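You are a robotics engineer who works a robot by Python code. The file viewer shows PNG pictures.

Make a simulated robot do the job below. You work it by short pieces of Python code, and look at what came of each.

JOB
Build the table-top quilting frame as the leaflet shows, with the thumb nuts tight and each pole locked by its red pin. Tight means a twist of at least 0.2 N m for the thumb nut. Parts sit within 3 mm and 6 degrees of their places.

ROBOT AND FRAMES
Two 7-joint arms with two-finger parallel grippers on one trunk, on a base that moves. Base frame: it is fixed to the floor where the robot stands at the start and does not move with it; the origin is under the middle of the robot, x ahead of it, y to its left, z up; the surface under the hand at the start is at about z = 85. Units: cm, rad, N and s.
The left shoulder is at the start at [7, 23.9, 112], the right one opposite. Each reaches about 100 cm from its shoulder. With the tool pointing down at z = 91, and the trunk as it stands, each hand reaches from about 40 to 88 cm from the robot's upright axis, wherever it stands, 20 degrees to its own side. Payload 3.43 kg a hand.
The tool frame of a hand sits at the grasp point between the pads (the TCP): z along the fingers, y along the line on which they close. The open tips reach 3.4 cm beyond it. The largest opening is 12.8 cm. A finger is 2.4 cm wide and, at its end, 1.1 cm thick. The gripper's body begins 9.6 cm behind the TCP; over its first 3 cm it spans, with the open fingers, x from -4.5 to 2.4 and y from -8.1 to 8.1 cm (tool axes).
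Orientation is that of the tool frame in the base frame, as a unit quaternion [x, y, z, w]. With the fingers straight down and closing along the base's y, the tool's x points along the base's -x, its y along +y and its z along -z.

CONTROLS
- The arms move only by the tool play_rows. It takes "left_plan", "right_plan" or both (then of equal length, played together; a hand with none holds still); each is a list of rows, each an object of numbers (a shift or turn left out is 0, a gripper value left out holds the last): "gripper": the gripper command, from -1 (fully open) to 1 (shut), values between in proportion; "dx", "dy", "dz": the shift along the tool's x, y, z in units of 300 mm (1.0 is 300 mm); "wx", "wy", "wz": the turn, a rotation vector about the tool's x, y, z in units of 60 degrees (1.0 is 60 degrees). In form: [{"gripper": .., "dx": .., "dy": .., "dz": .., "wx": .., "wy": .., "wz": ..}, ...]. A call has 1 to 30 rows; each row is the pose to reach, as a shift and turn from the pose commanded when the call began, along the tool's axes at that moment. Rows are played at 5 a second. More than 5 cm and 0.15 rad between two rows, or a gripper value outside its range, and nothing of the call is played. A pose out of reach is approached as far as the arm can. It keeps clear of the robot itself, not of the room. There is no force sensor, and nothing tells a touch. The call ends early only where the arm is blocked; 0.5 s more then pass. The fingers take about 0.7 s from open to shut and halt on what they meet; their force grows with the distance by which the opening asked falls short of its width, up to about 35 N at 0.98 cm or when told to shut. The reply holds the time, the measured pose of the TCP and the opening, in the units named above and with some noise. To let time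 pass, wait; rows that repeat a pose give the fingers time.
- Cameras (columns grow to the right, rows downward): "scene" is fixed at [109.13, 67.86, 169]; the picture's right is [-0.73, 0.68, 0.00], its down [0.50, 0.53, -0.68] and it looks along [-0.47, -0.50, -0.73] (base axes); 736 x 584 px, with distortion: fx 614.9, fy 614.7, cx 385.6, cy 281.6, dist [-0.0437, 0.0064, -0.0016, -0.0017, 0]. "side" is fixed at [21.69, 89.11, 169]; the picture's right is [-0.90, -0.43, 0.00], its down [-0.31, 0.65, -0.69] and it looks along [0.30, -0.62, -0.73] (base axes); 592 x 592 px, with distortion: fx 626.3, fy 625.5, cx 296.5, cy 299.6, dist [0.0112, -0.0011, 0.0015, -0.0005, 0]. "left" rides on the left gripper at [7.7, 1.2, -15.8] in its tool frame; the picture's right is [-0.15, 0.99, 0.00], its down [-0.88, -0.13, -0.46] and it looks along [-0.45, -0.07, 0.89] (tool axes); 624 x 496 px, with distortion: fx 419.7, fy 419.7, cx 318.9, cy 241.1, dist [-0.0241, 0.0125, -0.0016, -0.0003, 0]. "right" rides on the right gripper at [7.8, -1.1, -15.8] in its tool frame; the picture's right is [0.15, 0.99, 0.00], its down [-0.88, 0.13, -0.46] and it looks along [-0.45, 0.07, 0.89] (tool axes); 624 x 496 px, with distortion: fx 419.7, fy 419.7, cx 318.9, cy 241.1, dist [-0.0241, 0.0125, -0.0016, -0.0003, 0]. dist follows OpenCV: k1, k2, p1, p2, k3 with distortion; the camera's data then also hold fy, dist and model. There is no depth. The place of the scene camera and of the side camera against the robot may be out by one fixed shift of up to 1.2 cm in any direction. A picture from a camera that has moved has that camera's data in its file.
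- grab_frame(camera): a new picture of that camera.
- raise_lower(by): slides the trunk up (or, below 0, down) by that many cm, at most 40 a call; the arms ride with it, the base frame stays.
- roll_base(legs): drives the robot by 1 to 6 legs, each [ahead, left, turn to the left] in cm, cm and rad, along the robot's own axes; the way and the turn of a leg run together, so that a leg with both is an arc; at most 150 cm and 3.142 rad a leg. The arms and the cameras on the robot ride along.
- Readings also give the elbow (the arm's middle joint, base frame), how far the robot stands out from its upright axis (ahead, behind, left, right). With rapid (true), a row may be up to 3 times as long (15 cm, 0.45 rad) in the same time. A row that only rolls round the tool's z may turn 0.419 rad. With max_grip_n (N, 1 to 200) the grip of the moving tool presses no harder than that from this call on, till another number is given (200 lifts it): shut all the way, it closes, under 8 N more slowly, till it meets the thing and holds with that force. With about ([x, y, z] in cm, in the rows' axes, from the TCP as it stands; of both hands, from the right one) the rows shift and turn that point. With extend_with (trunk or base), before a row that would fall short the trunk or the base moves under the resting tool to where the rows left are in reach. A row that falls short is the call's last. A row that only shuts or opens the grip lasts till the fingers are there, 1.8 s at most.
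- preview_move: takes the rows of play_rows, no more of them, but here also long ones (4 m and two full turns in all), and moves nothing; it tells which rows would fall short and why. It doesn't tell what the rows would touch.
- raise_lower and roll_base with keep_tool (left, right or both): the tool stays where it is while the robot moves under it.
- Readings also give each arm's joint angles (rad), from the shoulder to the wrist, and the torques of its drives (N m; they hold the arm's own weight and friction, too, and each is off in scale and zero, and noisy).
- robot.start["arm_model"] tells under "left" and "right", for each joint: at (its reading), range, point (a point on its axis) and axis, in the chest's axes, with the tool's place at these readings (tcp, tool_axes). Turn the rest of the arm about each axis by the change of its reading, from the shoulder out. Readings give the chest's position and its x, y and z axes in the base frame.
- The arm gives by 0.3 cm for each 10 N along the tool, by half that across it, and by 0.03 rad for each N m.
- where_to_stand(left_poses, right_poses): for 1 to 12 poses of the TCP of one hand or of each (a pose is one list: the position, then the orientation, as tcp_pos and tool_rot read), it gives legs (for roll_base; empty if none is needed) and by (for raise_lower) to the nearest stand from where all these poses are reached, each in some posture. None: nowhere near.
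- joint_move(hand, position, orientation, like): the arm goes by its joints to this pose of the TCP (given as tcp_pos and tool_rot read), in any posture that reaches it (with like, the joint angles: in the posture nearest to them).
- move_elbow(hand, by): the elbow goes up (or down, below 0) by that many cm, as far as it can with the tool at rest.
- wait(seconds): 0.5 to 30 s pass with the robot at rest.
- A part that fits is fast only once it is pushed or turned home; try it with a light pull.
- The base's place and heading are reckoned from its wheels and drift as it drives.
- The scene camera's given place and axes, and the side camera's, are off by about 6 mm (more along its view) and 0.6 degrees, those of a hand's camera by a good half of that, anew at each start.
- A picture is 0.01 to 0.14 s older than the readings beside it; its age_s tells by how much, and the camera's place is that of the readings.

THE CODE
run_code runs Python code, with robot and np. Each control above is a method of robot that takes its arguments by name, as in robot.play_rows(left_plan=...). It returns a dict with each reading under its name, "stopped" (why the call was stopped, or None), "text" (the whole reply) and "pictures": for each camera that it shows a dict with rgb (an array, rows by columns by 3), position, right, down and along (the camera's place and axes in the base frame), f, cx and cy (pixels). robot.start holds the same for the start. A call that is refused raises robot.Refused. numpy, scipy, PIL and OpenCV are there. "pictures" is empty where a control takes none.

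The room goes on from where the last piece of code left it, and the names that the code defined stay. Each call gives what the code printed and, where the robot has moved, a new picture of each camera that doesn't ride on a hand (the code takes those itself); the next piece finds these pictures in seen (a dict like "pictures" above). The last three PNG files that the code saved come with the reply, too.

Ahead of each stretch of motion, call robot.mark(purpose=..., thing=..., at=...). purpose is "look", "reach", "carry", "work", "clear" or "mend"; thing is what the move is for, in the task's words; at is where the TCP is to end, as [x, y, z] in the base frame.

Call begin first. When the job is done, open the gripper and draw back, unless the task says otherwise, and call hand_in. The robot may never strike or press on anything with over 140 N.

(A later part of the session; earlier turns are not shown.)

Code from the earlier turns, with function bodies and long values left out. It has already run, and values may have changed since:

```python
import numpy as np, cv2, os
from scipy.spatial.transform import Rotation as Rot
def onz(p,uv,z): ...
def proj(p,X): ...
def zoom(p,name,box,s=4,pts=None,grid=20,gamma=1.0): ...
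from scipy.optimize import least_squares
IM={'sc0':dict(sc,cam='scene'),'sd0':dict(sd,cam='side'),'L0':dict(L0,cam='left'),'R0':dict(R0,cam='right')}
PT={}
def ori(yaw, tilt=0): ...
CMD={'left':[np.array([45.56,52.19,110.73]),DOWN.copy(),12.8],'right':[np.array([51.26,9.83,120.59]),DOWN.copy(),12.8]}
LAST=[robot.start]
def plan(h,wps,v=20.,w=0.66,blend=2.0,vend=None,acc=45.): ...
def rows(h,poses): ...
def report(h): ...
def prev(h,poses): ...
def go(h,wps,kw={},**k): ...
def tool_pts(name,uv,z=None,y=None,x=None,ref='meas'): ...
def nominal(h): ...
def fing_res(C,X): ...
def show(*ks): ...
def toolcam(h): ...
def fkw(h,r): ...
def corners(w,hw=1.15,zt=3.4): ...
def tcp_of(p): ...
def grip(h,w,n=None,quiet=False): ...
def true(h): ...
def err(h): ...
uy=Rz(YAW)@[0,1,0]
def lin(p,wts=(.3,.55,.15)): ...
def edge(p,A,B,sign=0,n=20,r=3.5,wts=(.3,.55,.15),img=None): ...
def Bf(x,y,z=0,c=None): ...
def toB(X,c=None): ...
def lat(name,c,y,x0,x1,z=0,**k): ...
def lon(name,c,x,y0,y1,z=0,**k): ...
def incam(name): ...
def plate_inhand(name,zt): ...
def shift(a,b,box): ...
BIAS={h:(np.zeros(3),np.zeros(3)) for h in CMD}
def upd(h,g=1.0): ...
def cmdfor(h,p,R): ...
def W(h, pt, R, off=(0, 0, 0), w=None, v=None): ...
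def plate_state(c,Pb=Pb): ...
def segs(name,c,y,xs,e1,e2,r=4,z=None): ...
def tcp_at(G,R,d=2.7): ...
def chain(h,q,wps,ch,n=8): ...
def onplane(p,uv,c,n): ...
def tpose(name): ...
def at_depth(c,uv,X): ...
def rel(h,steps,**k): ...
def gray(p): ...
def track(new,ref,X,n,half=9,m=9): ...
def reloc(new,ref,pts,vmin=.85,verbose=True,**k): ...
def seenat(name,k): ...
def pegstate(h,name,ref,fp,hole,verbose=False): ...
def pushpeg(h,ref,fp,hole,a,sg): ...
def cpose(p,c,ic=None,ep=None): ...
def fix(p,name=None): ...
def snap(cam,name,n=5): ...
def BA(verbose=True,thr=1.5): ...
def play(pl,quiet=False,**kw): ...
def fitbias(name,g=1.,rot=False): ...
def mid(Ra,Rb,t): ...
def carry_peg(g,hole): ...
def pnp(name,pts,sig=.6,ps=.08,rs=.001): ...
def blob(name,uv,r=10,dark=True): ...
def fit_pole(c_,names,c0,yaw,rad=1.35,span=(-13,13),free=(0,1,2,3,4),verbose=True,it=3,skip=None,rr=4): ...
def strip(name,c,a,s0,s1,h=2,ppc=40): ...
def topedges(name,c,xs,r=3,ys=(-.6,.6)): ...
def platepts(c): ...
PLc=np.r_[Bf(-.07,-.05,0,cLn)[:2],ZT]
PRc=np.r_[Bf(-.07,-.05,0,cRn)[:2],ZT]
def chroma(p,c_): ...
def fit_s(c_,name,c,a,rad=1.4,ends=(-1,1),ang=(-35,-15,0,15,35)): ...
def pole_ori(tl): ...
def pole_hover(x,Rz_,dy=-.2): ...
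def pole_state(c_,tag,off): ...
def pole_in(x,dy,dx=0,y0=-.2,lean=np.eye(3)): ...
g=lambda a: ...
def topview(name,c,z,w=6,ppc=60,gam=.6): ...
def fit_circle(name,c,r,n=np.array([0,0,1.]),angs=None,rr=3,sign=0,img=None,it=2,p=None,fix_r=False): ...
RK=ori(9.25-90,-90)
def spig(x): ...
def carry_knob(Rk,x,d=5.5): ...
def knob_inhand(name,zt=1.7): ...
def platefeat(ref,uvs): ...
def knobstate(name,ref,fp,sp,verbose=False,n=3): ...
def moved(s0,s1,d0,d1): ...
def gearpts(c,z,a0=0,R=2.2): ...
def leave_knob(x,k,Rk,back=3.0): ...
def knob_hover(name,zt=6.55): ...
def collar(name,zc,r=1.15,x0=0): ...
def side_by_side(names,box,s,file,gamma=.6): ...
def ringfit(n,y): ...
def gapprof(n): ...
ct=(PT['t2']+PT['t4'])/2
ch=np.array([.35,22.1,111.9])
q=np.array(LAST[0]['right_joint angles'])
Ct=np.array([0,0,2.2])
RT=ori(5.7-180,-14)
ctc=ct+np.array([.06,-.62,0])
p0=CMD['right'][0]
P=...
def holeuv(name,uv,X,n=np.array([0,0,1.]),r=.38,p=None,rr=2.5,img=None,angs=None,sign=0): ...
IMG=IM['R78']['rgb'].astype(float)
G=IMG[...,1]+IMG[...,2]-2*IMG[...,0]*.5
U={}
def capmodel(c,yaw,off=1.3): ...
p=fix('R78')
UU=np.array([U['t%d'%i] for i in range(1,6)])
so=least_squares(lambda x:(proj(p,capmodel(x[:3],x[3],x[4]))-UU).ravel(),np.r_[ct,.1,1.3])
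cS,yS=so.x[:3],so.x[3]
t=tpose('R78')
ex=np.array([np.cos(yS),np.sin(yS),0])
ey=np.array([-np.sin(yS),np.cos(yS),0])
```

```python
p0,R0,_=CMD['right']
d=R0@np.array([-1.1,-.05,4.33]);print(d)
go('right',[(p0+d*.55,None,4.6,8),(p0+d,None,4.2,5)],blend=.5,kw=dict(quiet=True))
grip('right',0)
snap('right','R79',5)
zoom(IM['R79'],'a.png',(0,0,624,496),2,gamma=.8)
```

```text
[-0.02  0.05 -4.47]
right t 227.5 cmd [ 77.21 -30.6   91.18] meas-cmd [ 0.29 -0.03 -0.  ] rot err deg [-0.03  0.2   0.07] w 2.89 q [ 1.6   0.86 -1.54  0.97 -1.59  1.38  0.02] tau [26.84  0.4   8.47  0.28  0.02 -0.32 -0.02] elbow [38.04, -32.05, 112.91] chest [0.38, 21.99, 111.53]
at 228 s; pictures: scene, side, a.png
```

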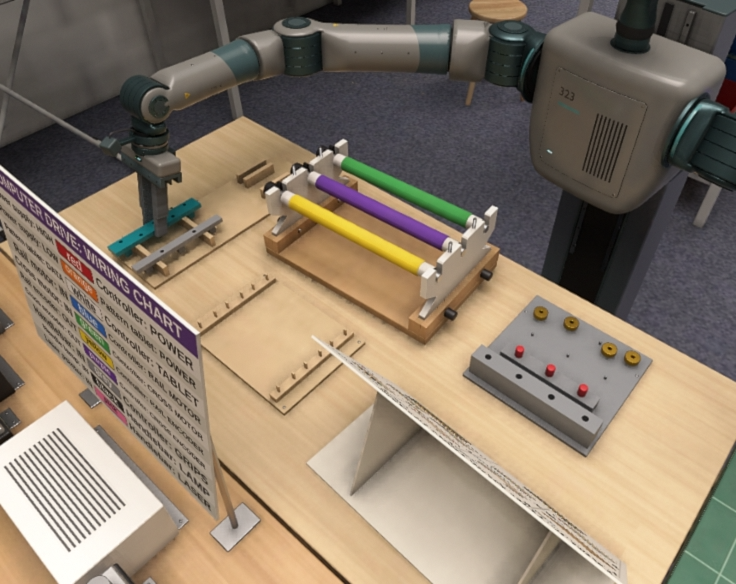

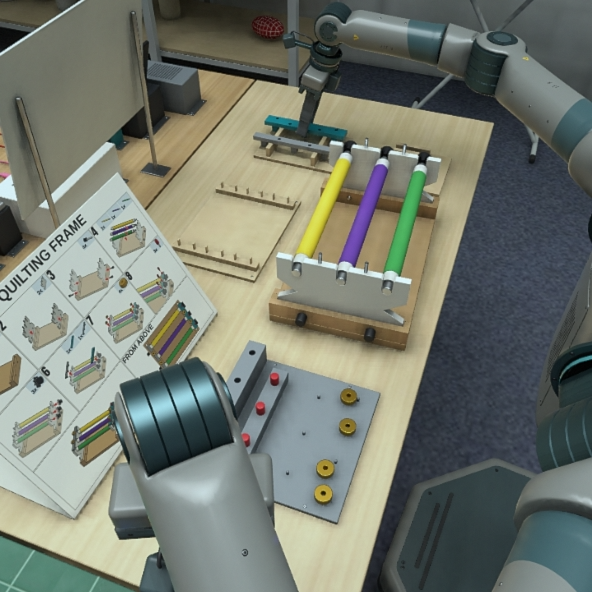

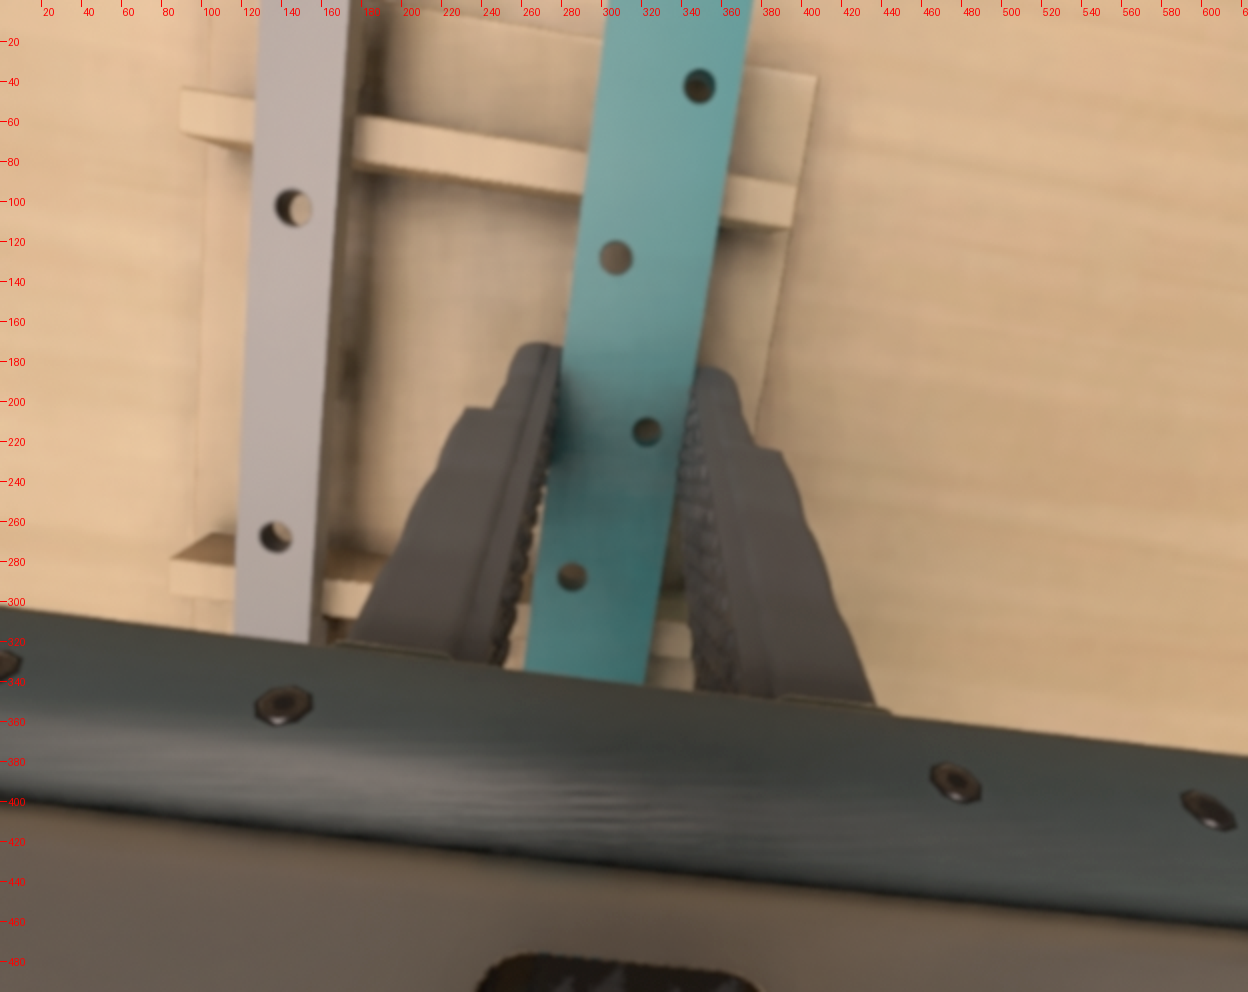

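```python
def capG(name):
    I=IM[name]['rgb'].astype(float);return I[...,1]+I[...,2]-I[...,0]*1.6
nT=np.array([np.sin(np.radians(14)),0,-np.cos(np.radians(14))])
def cap_inhand(name,uvs=((349.5,42),(307.5,128),(323,215),(285.5,287.5)),free=False):
    p=incam(name);G=capG(name);UU=[]
    for uv,r in zip(uvs,(.33,.36,.33,.36)):
        u,r_,e=holeuv(name,uv,(0,0,2.2),n=nT,r=r,p=p,img=G,sign=1);UU.append(u)
    UU=np.array(UU);M=np.array([(7.5,1.27,0),(3.75,0,0),(0,1.27,0),(-3.75,0,0)])
    R0=Rot.from_rotvec([0,-np.radians(14),0]).as_matrix()
    def f(x):
        R=Rot.from_rotvec([0,x[4],x[3]]).as_matrix()@R0
        return np.r_[(proj(p,x[:3]+M@R.T)-UU).ravel(),x[4]*(0 if free else 100)]
    so=least_squares(f,[0,-.6,2.2,0,0]);print(name,'cap origin',so.x[:3],'yaw,pitch',np.degrees(so.x[3:]),so.fun.round(2));return so.x,UU
xc,UC=cap_inhand('R79');cap_inhand('R79',free=True)
Cs=xc[:3].copy();RTp=ori(9.3-180,-14)
BIAS['right']=(np.array([.3,-.45,-.05]),np.zeros(3))
p0=CMD['right'][0]
P=plan('right',[(p0+[0,0,3.0],None,0,7),(p0+[-3,1,14],mid(RT,RTp,.2)),W('right',Bf(5,-4,7.5,PRc),RTp,Cs),W('right',Bf(0,0,6.5,PRc),RTp,Cs),W('right',Bf(0,0,3.9,PRc),RTp,Cs,v=7)],blend=1.4)
print(np.array([p[0] for p in P]).round(1))
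robot.mark(purpose='carry',thing='teal cap',at=W('right',Bf(0,0,1.0,PRc),RTp,Cs)[0].tolist())
play({'right':P})
snap('right','R80',6)
cap_inhand('R80')
zoom(IM['R80'],'a.png',(0,0,624,496),2,gamma=.8)
zoom(IM['R80'],'b.png',(283,103,333,153),16,gamma=.8,grid=10)
```

```text
R79 cap origin [-0.18 -0.59  2.14] yaw,pitch [0.04 0.05] [-0.    0.16 -0.11 -0.19  0.21 -0.09 -0.09  0.11  0.09]
R79 cap origin [-0.19 -0.59  2.15] yaw,pitch [0.02 0.54] [ 0.05  0.04 -0.16 -0.04  0.17  0.03 -0.05 -0.03  0.  ]
[[ 77.2 -30.6  92.4]
 [ 77.1 -30.6  93.7]
 [ 76.8 -30.5  95.4]
 [ 76.  -30.2  98.6]
 [ 75.  -29.8 102.4]
 [ 73.4 -28.9 105.2]
 [ 70.5 -26.6 106.1]
 [ 67.5 -24.3 106.9]
 [ 64.5 -21.9 107.7]
 [ 61.5 -19.6 108.4]
 [ 58.5 -17.2 109.1]
 [ 55.4 -15.2 109.1]
 [ 53.1 -13.8 108.6]
 [ 52.1 -13.3 107.8]
 [ 51.9 -13.2 106.7]
 [ 51.8 -13.1 105.9]]
right t 231.3 cmd [ 51.8  -13.13 105.87] meas-cmd [ 0.32 -0.09 -0.19] rot err deg [-0.1  -0.07  0.05] w 2.89 q [ 1.91  1.15 -1.46  2.1  -1.42  1.69  0.81] tau [16.5  -5.66  9.26 -3.25 -0.4  -0.36 -0.01] elbow [26.51, -39.7, 118.15] chest [0.4, 22.03, 111.39]
R80 cap origin [-0.18 -0.59  2.14] yaw,pitch [0.04 0.1 ] [ 0.03  0.24 -0.15 -0.16  0.25 -0.39 -0.12  0.32  0.17]
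at 231 s; pictures: scene, side, a.png, b.png
```

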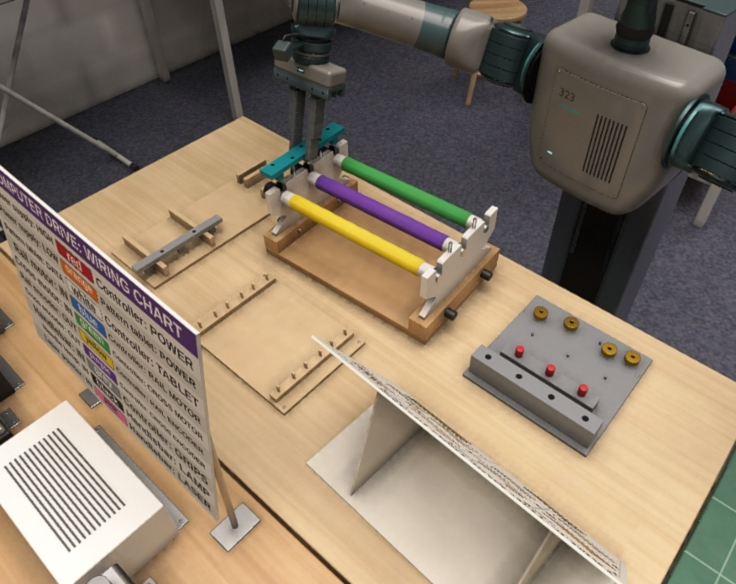

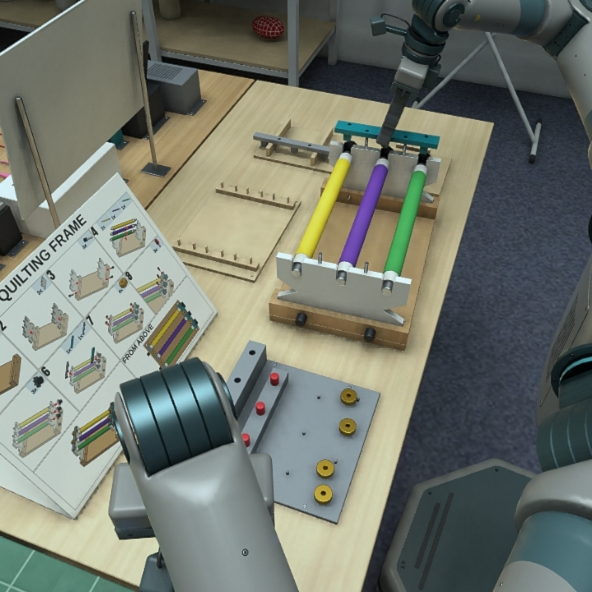

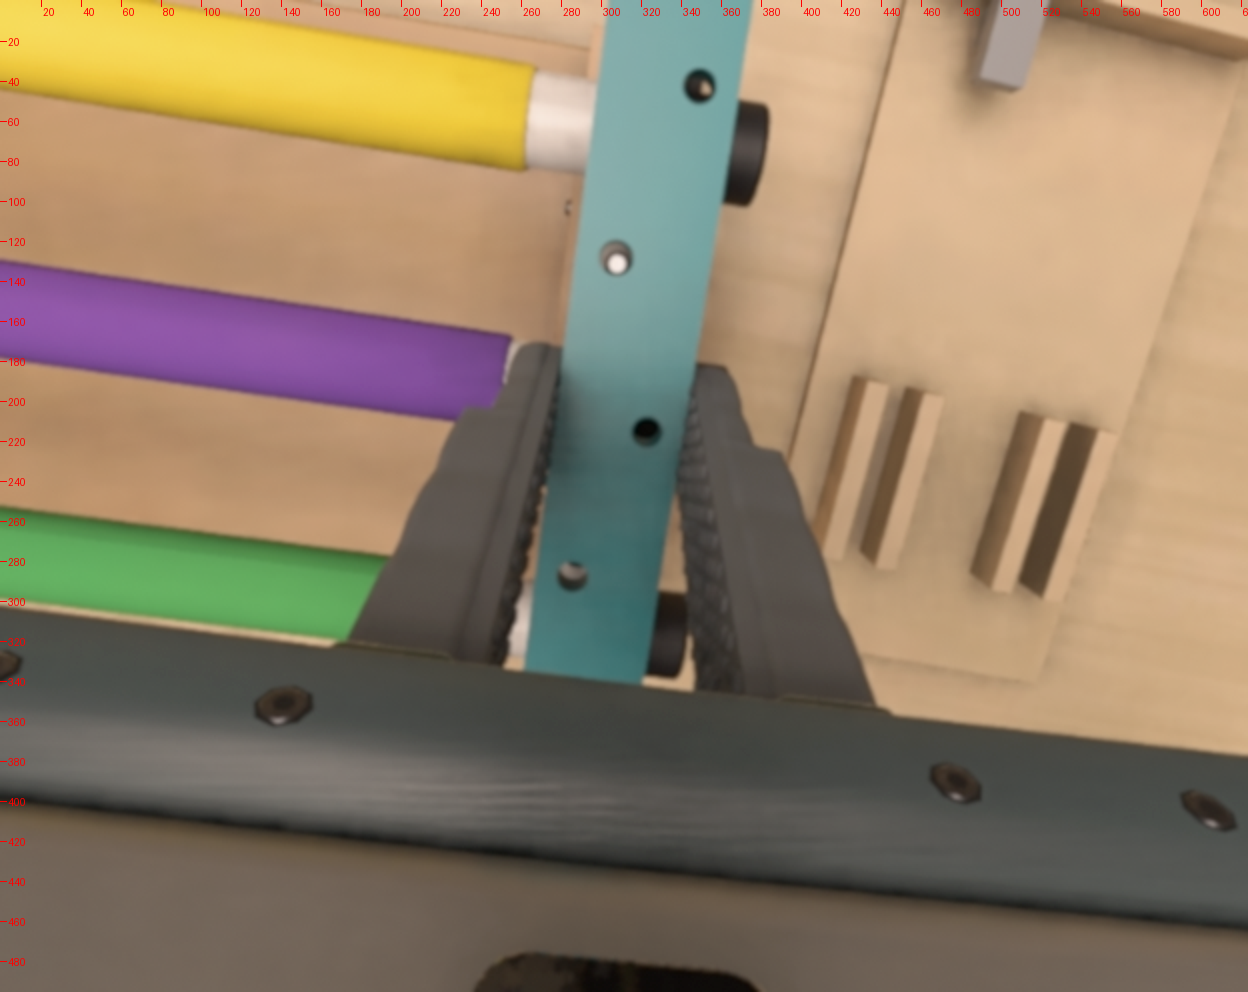

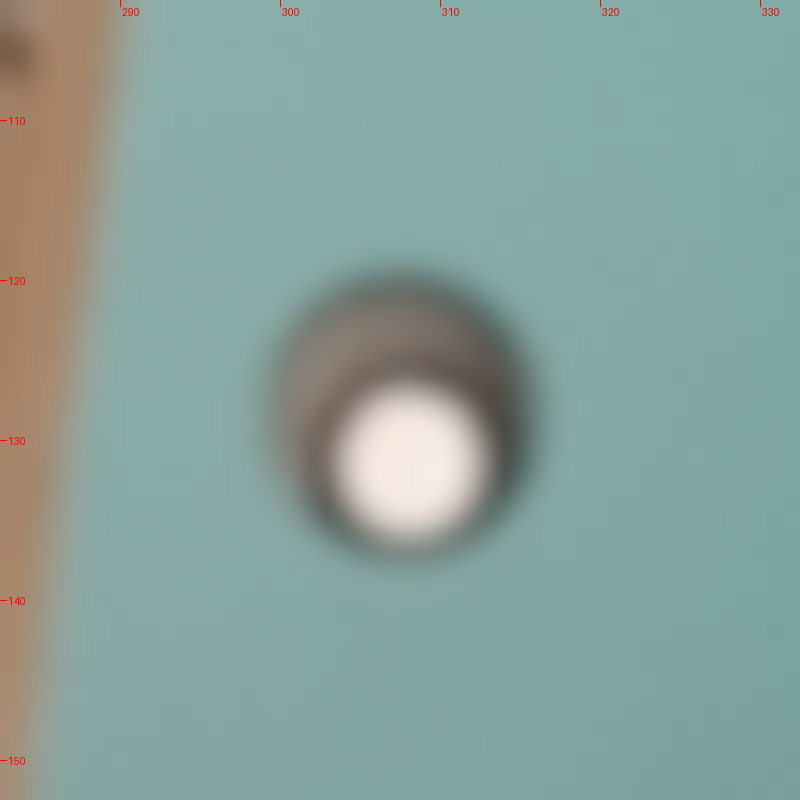

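```python
def stud_off(name,xc,uv0=(308.1,131.4),depth=1.75,hx=3.75):
    p=incam(name);G=lin(p)**.5
    R=Rot.from_rotvec([0,xc[4],xc[3]]).as_matrix()@Rot.from_rotvec([0,-np.radians(14),0]).as_matrix()
    H=xc[:3]+R@[hx,0,0];S=H+R@[0,0,depth]
    u,r,e=holeuv(name,uv0,S,n=-R[:,2],r=.22,p=p,img=G,sign=-1,rr=2)
    X=onplane(p,u[None],S,R[:,2])[0];d=R.T@(X-S)
    print(name,'stud uv',u,'r',r,'stud-hole along',round(d[0],3),'across(frame y)',round(-d[1],3),'cam over hole',R.T@(p['position']-H));return np.array([d[0],-d[1]])
d=stud_off('R80',xc)
p=fix('R80');t=tpose('R80')
for nm,x in (('yellow',7.5),('purple',0),('green',-7.5)):
    for sx in (-1.2,1.2):
        try:
            E=edge(p,Bf(x+sx,4.5 if x>-1 else 7,-2.45,PRc),Bf(x+sx,14,-2.45,PRc),n=8,r=7,img=IM['R80']['rgb'][...,{'yellow':2,'purple':2,'green':0}[nm]].astype(float));X=np.array([toB(v,PRc) for v in onz(p,E,PRc[2]-2.45)])
            k=np.polyfit(X[:,1],X[:,0],1);print(nm,sx,'yaw dev deg',round(-np.degrees(k[0]),2),'x0',round(k[1],2),np.std(X[:,0]-np.polyval(k,X[:,1])).round(3))
        except Exception as e:print(nm,e)
Rc=t[1]@Rot.from_rotvec([0,xc[4],xc[3]]).as_matrix()@Rot.from_rotvec([0,-np.radians(14),0]).as_matrix()
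print('cap axis in frame',toB(Rc[:,0],np.zeros(3))*57.3,'cap y',toB(Rc[:,1],np.zeros(3))*57.3,'cap origin',toB(t[0]+t[1]@xc[:3],PRc))
```

```text
R80 stud uv [308.16 131.36] r 0.207 stud-hole along -0.07 across(frame y) -0.064 cam over hole [ -0.66  -0.1  -19.16]
yellow -1.2 yaw dev deg -0.03 x0 6.04 0.003
yellow 1.2 yaw dev deg 0.45 x0 9.02 0.04
purple -1.2 yaw dev deg -0.02 x0 -1.28 0.005
purple 1.2 yaw dev deg -0.21 x0 1.3 0.002
green -1.2 yaw dev deg -0.36 x0 -9.1 0.021
green 1.2 yaw dev deg 0.03 x0 -5.94 0.004
cap axis in frame [57.3  -0.03 -0.04] cap y [ -0.03 -57.3    0.18] cap origin [0.12 0.18 3.89]
at 231 s; pictures: none, as the robot has not moved
```

```python
rel('right',[(-.08,-.07,-.5,2.5),(-.08,-.07,-1.3,1.5)])
snap('right','R81',6)
x2,_=cap_inhand('R81')
d=stud_off('R81',x2,uv0=(307.7,129.5),depth=.5)
zoom(IM['R81'],'a.png',(0,0,624,496),2,gamma=.8)
zoom(IM['R81'],'b.png',(283,103,333,153),16,gamma=.8,grid=10)
snap('side','D77',5);zoom(IM['D77'],'c.png',(320,105,455,215),8)
```

```text
right t 232.4 cmd [ 51.74 -13.22 104.57] meas-cmd [ 0.26 -0.14 -0.16] rot err deg [-0.1  -0.07  0.05] w 2.89 q [ 1.89  1.16 -1.47  2.12 -1.44  1.67  0.82] tau [16.78 -4.98  8.85 -3.12 -0.34 -0.35  0.01] elbow [26.21, -39.69, 117.81] chest [0.41, 22.02, 111.39]
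R81 cap origin [-0.18 -0.59  2.17] yaw,pitch [0.05 0.11] [ 0.    0.24 -0.08 -0.16  0.19 -0.44 -0.11  0.36  0.19]
R81 stud uv [308.01 128.14] r 0.22 stud-hole along 0.026 across(frame y) -0.024 cam over hole [ -0.65  -0.11 -19.19]
at 232 s; pictures: scene, side, a.png, b.png, c.png
```

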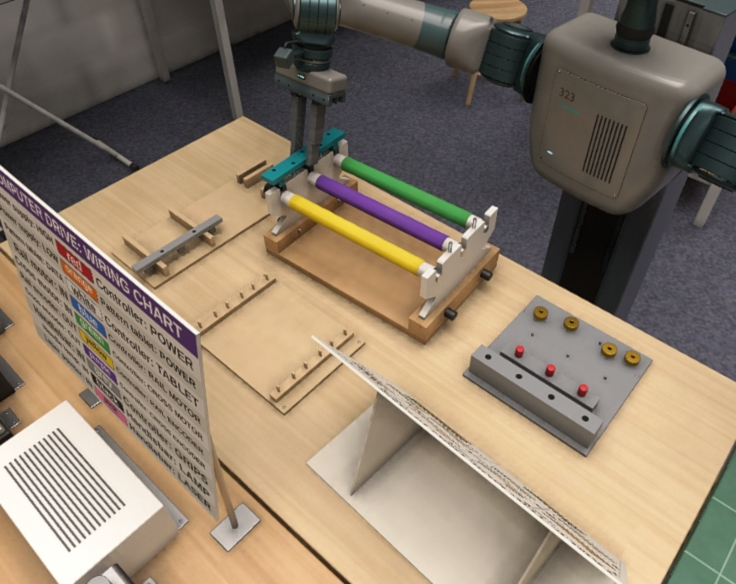

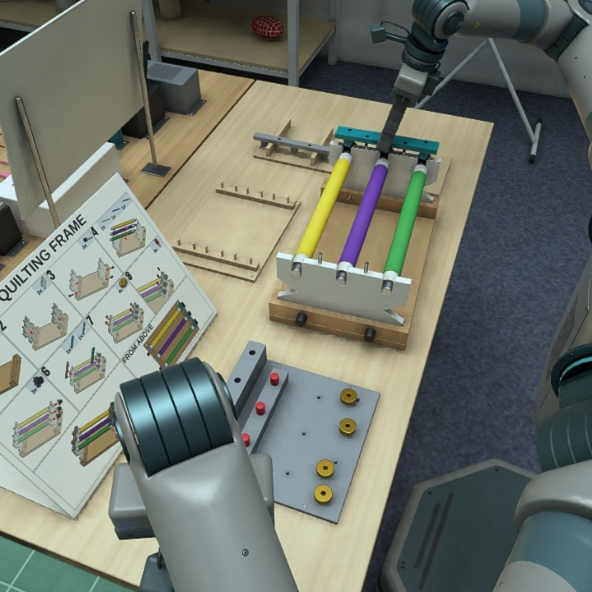

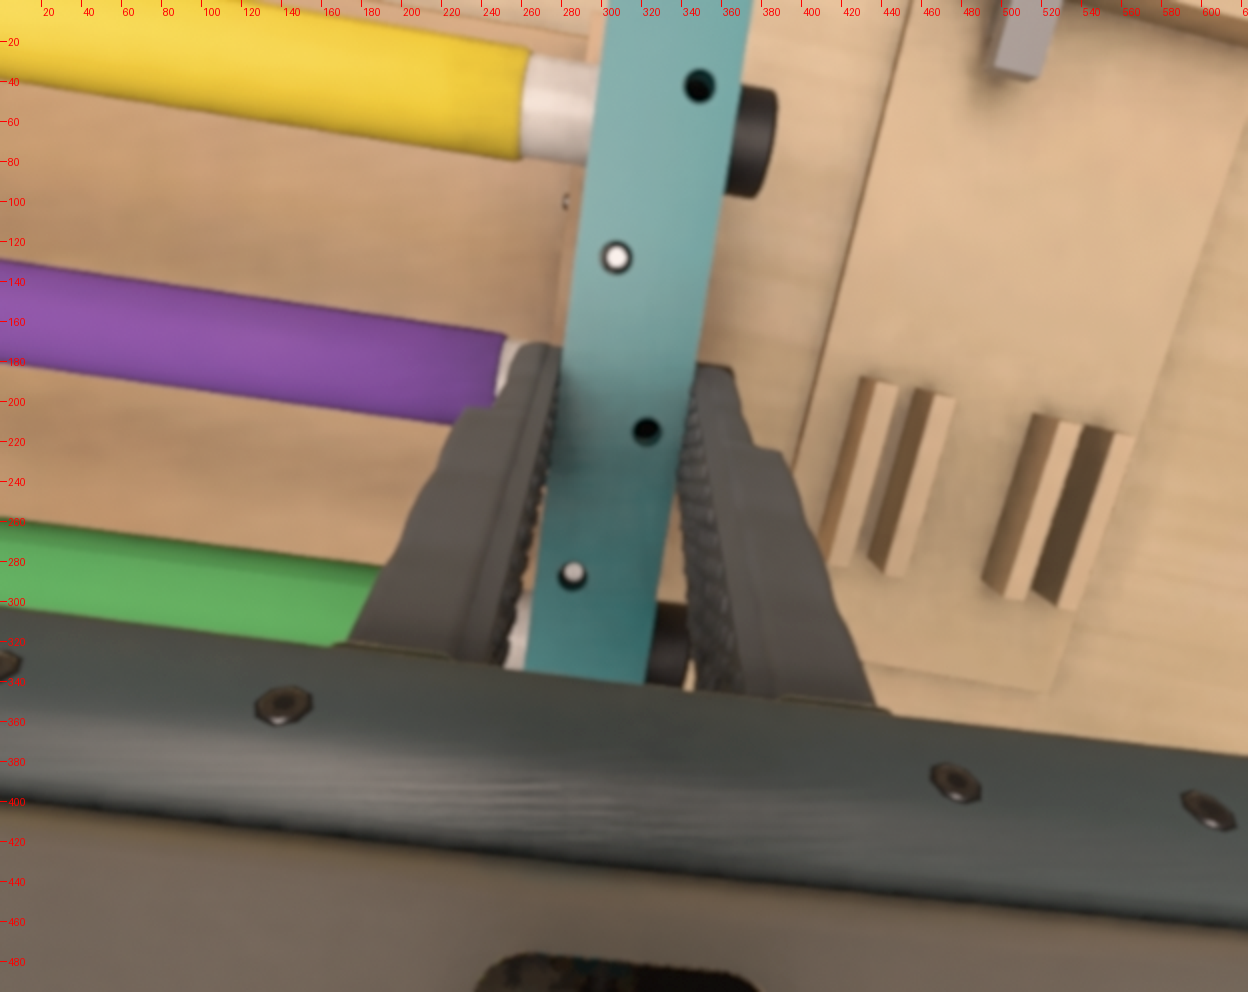

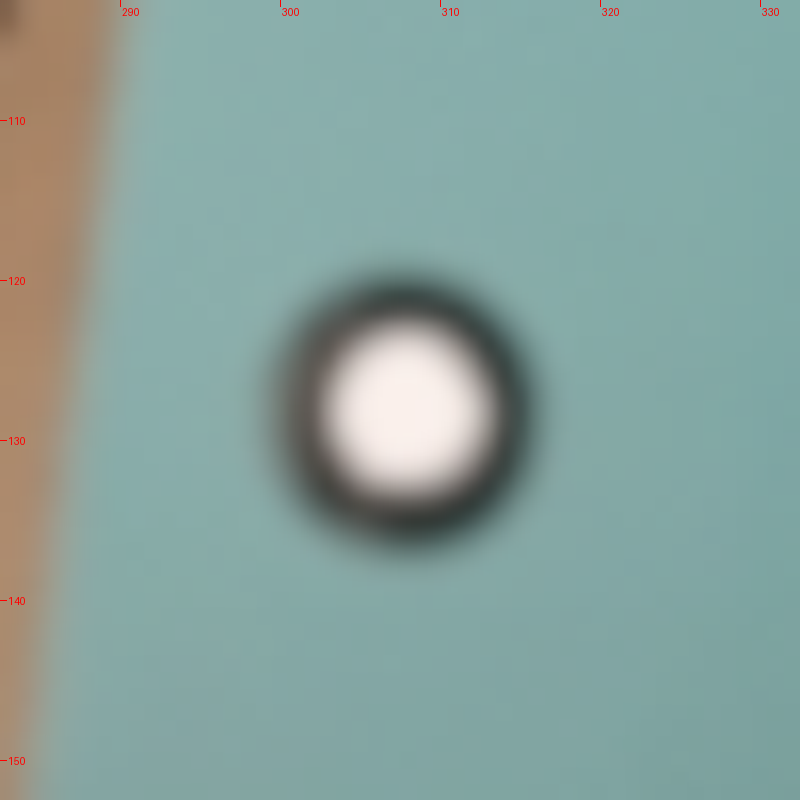

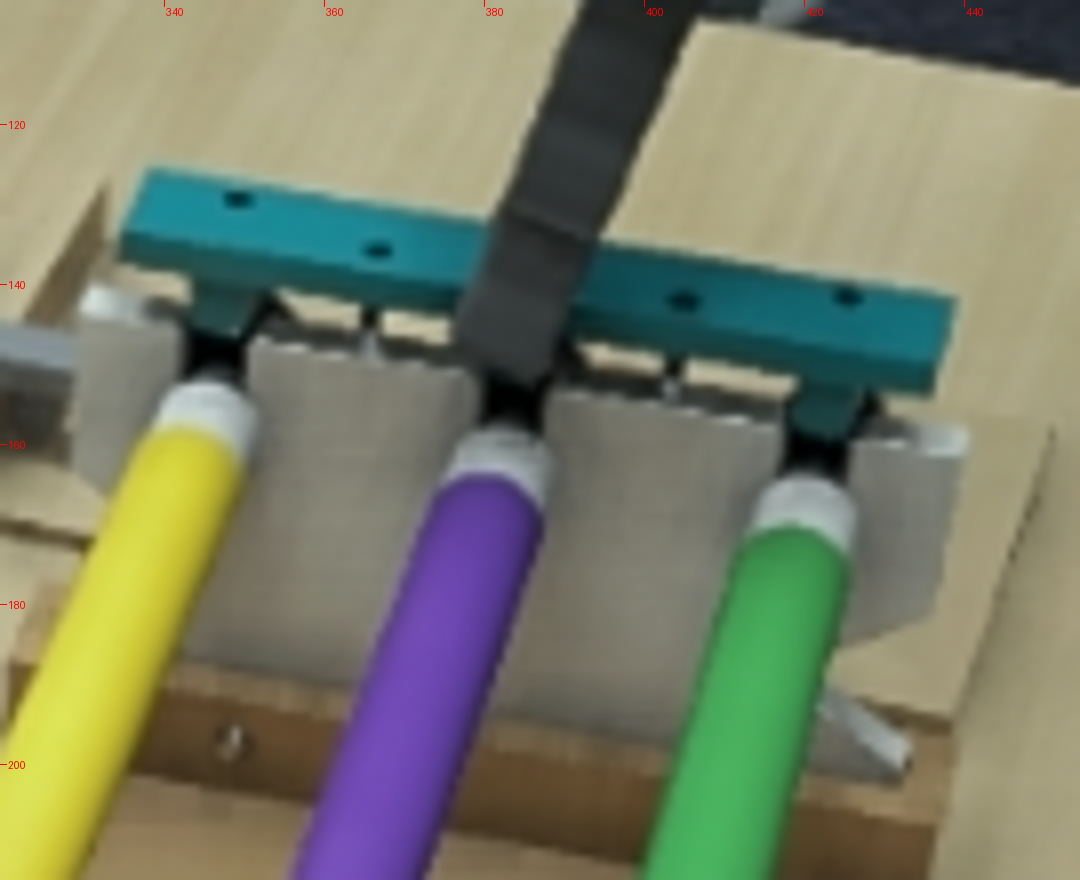

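```python
rel('right',[(0,0,-1.2,2.5),(0,0,-1.72,1.3)])
snap('right','R82',6)
x2,_=cap_inhand('R82')
zoom(IM['R82'],'a.png',(230,20,400,340),3.5,gamma=.8)
snap('side','D78',5);zoom(IM['D78'],'c.png',(320,105,455,215),8)
snap('scene','S78',5);zoom(IM['S78'],'b.png',(245,115,365,235),8)
```

```text
right t 233.7 cmd [ 51.74 -13.22 102.85] meas-cmd [ 0.25 -0.24  0.14] rot err deg [-0.11  0.16 -0.06] w 2.89 q [ 1.85  1.18 -1.48  2.13 -1.46  1.64  0.81] tau [15.55 -5.31  8.3  -2.66 -0.23 -0.1   0.04] elbow [25.95, -40.16, 117.44] chest [0.39, 22.05, 111.39]
R82 cap origin [-0.17 -0.6   2.13] yaw,pitch [0.11 0.03] [ 0.02  0.06 -0.02  0.01  0.02 -0.21 -0.02  0.14  0.06]
at 234 s; pictures: scene, side, a.png, c.png, b.png
```

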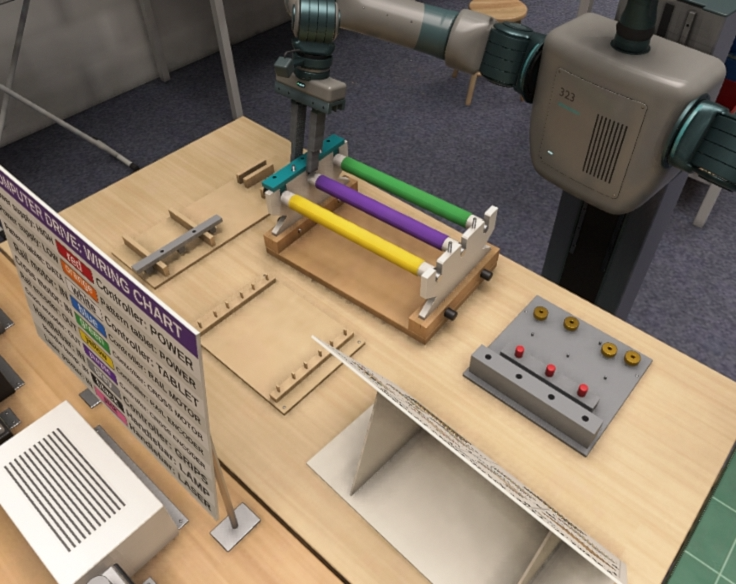

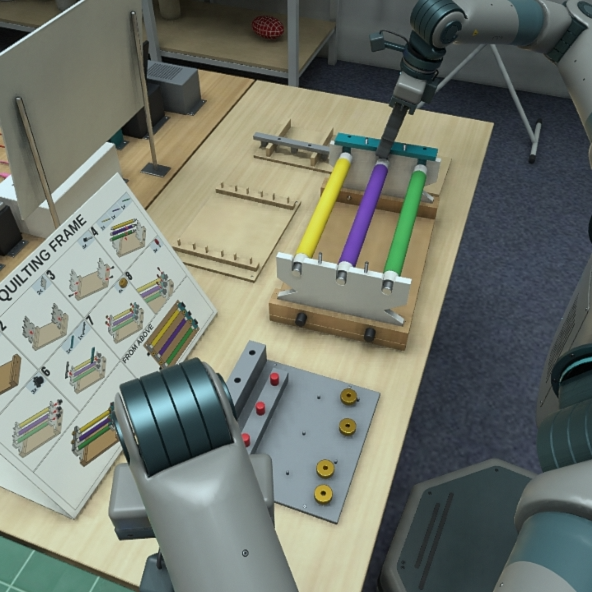

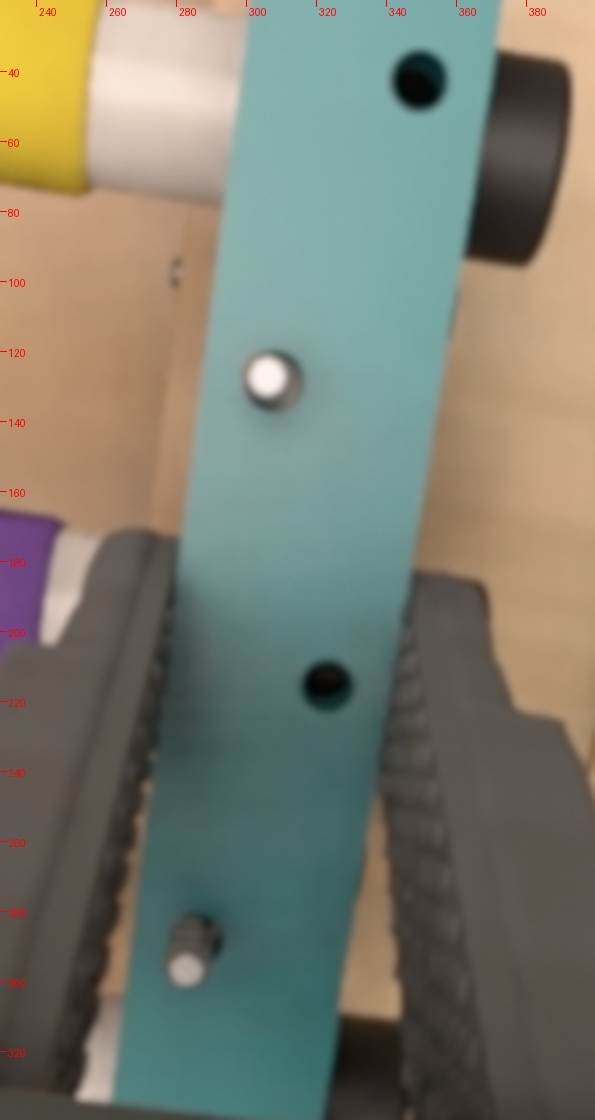

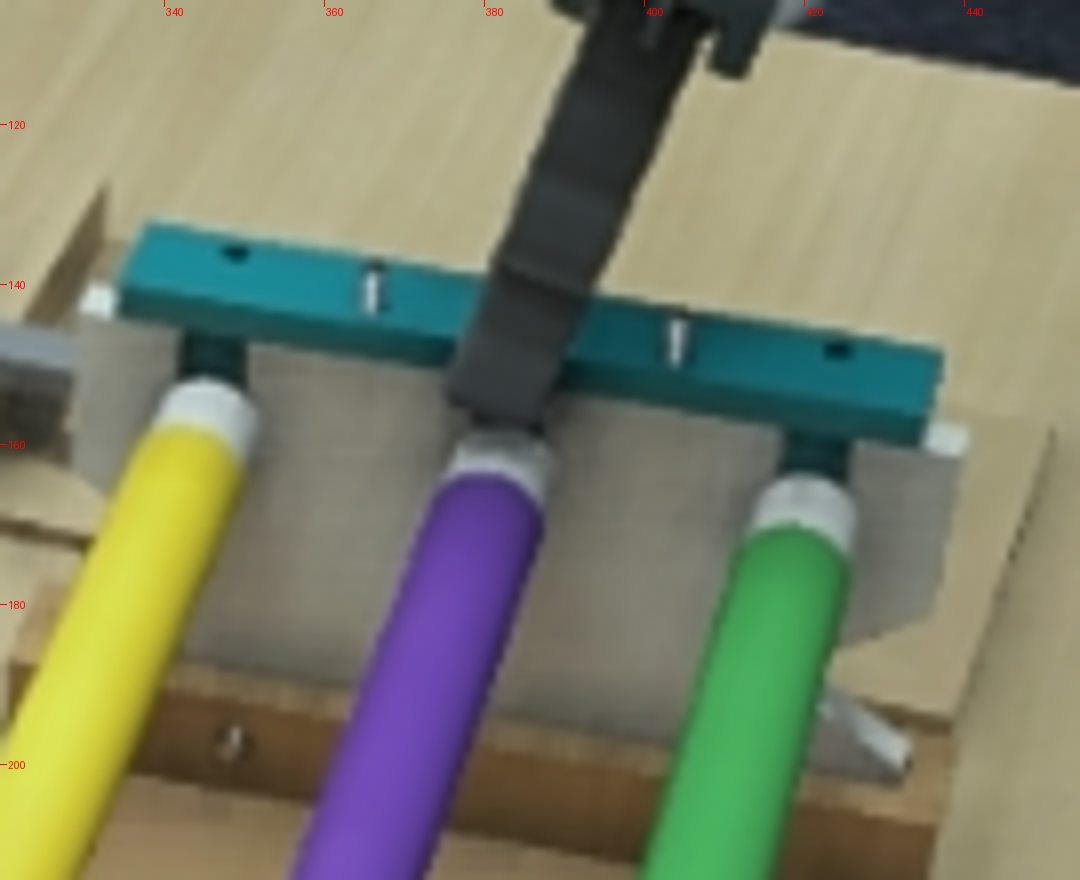

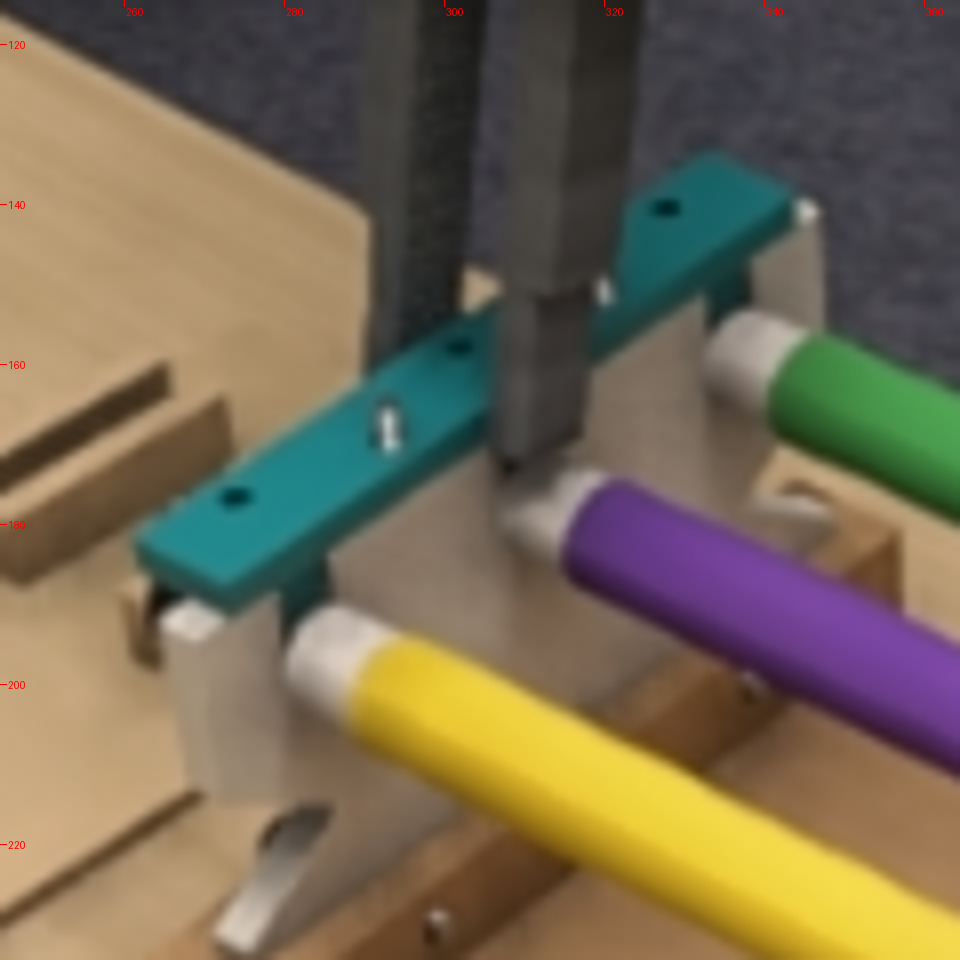

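```python
cg=(PT['g1']+PT['g2'])/2;cg[2]=89.0
robot.mark(purpose='clear',thing='teal cap',at=(CMD['right'][0]+[0,0,4]).tolist())
play({'right':[(CMD['right'][0]+[0,0,.15],CMD['right'][1],4.4)]},quiet=True)
BIAS['right']=(np.array([.22,-.55,-.03]),np.zeros(3))
robot.mark(purpose='reach',thing='grey cap',at=W('right',cg,RT,Ct)[0].tolist())
p0=CMD['right'][0]
P=plan('right',[(p0+[0,0,4.5],None,4.4,10),(p0+[12,-4,5],None,4.0),W('right',cg+[-2,1,9],RT,Ct,w=3.6),W('right',cg+[0,0,6.5],RT,Ct),W('right',cg+[0,0,4.5],RT,Ct,v=10)],blend=1.2)
print(np.array([p[0] for p in P]).round(1))
play({'right':P})
snap('right','R83',5)
zoom(IM['R83'],'a.png',(0,0,624,496),2,gamma=.8,pts=proj(fix('R83'),np.array([PT['g1'],PT['g2']])))
snap('side','D79',5);zoom(IM['D79'],'c.png',(320,105,455,215),8)
snap('scene','S79',5)
```

```text
[[ 51.7 -13.2 104.3]
 [ 51.8 -13.2 106.2]
 [ 52.6 -13.5 107.3]
 [ 55.5 -14.5 107.7]
 [ 59.1 -15.7 107.8]
 [ 62.6 -16.9 107.9]
 [ 65.7 -18.1 106.5]
 [ 68.6 -19.4 104.4]
 [ 71.5 -20.7 102.3]
 [ 74.2 -21.9 100.2]
 [ 75.9 -22.7  98.1]
 [ 76.4 -23.   96.5]
 [ 76.5 -23.   95.7]]
right t 237.6 cmd [ 76.46 -22.98  95.66] meas-cmd [ 0.25 -0.02 -0.04] rot err deg [ 0.26 -0.14 -0.24] w 3.63 q [ 1.65  0.85 -1.51  1.18 -1.62  1.46  0.24] tau [26.71 -0.52  9.12  0.   -0.21 -0.38  0.  ] elbow [37.86, -31.71, 114.53] chest [0.57, 22.01, 111.86]
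at 238 s; pictures: scene, side, a.png, c.png
```

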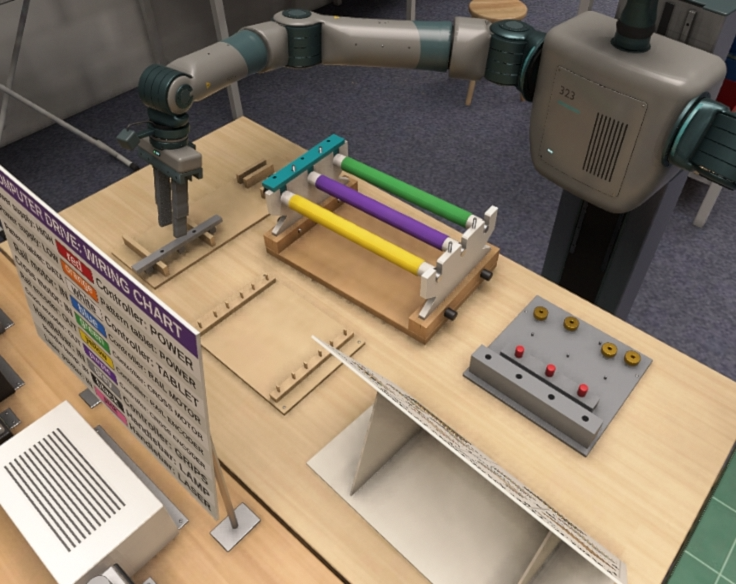

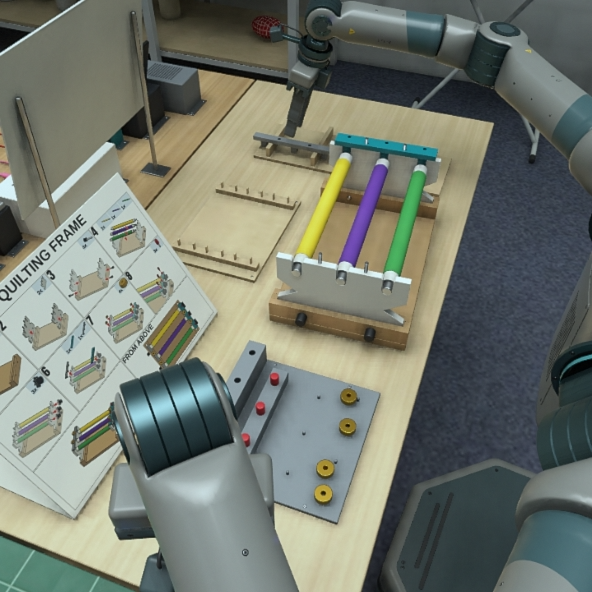

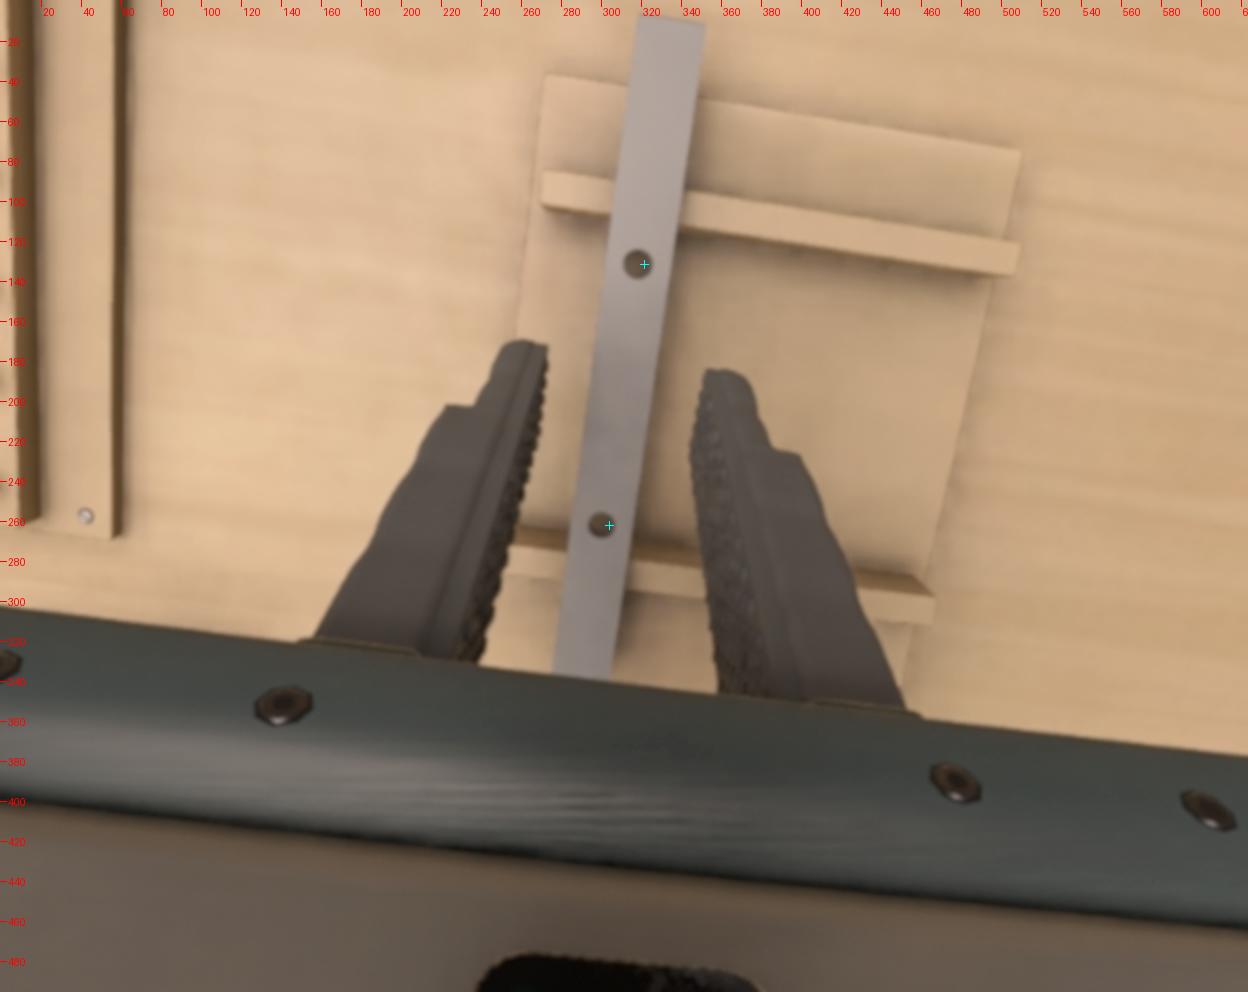

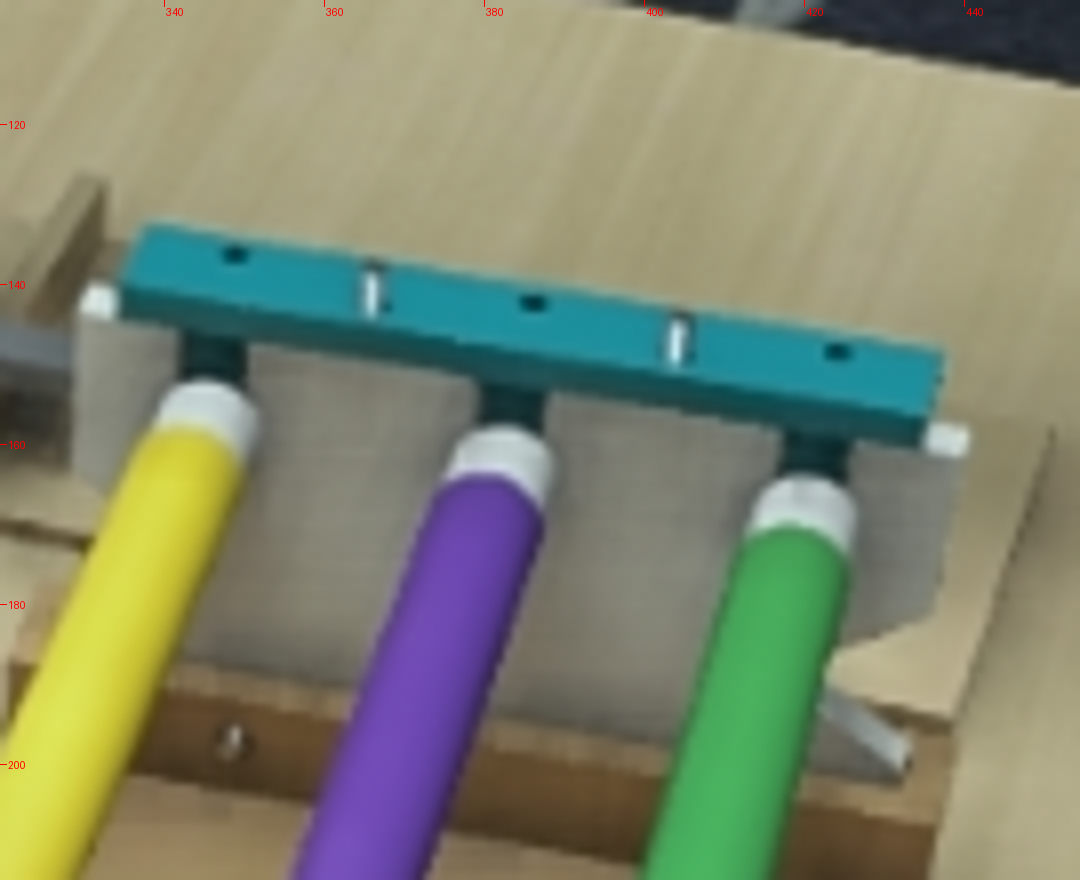

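```python
def grey_fit(name,uvs,z0,sign=1):
    p=incam(name);I=IM[name]['rgb'].astype(float);G=I[...,2];UU=[]
    for uv in uvs:
        u,r_,e=holeuv(name,uv,(0,0,z0),n=nT,r=.37,p=p,img=G,sign=sign);UU.append(u);print('  r',r_,e,end='')
    UU=np.array(UU);M=np.array([(3.75,0,0),(-3.75,0,0)]);R0=Rot.from_rotvec([0,-np.radians(14),0]).as_matrix()
    f=lambda x:(proj(p,x[:3]+M@(Rot.from_rotvec([0,0,x[3]]).as_matrix()@R0).T)-UU).ravel()
    so=least_squares(f,[0,0,z0,0]);print(name,'origin',so.x[:3],'yaw',np.degrees(so.x[3]));return np.r_[so.x,0],UU
xg,_=grey_fit('R83',[(318.3,131),(300,261.5)],6.5)
q=np.array(LAST[0]['right_joint angles']);ch=np.array([.4,22.05,111.8])
chain('right',q,[('h',CMD['right'][0],RT),('up',np.array([74,-21,106.]),RT),('m',np.array([62,2,109.]),RTp),('o',W('right',Bf(0,0,6.5,PLc),RTp,Ct)[0],RTp),('d',W('right',Bf(0,0,1,PLc),RTp,Ct)[0],RTp)],ch)
```

```text
r 0.379 0.004  r 0.375 0.005R83 origin [-1.21  0.07  6.63] yaw -0.1338480427874468
h        worst 0.00 [ 1.7   0.83 -1.62  1.17 -1.57  1.41  0.24] elbow [ 38. -32. 116.] wrist [ 71. -24. 119.]
up       worst 0.00 [ 1.93  0.82 -1.74  1.23 -1.45  1.51  0.29] elbow [ 37. -31. 122.] wrist [ 68. -22. 129.]
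m        worst 0.00 [ 2.09  0.69 -1.77  1.79 -1.34  1.48  0.91] elbow [ 38. -27. 129.] wrist [ 56.   1. 132.]
o        worst 0.00 [ 2.2   0.32 -1.68  2.08 -1.25  1.37  1.55] elbow [ 41. -13. 136.] wrist [ 40.  21. 131.]
d        worst 0.00 [ 2.1   0.31 -1.72  2.15 -1.37  1.34  1.64] elbow [ 43. -12. 133.] wrist [ 40.  21. 126.]
at 238 s; pictures: none, as the robot has not moved
```

```python
p0,R0,_=CMD['right']
d=R0@np.array([-1.2,.07,4.42]);print(d)
go('right',[(p0+d*.55,None,3.2,8),(p0+d,None,2.9,5)],blend=.5,kw=dict(quiet=True))
grip('right',0)
snap('right','R84',5)
zoom(IM['R84'],'a.png',(0,0,624,496),2,gamma=.8)
```

```text
[-0.09 -0.08 -4.58]
right t 239.9 cmd [ 76.37 -23.06  91.09] meas-cmd [ 0.23 -0.09 -0.06] rot err deg [ 0.14 -0.03 -0.25] w 1.7 q [ 1.62  0.86 -1.57  1.19 -1.61  1.37  0.25] tau [26.96  0.35  9.   -0.13 -0.08 -0.34 -0.05] elbow [37.73, -31.9, 112.43] chest [0.38, 22.02, 111.36]
at 240 s; pictures: scene, side, a.png
```

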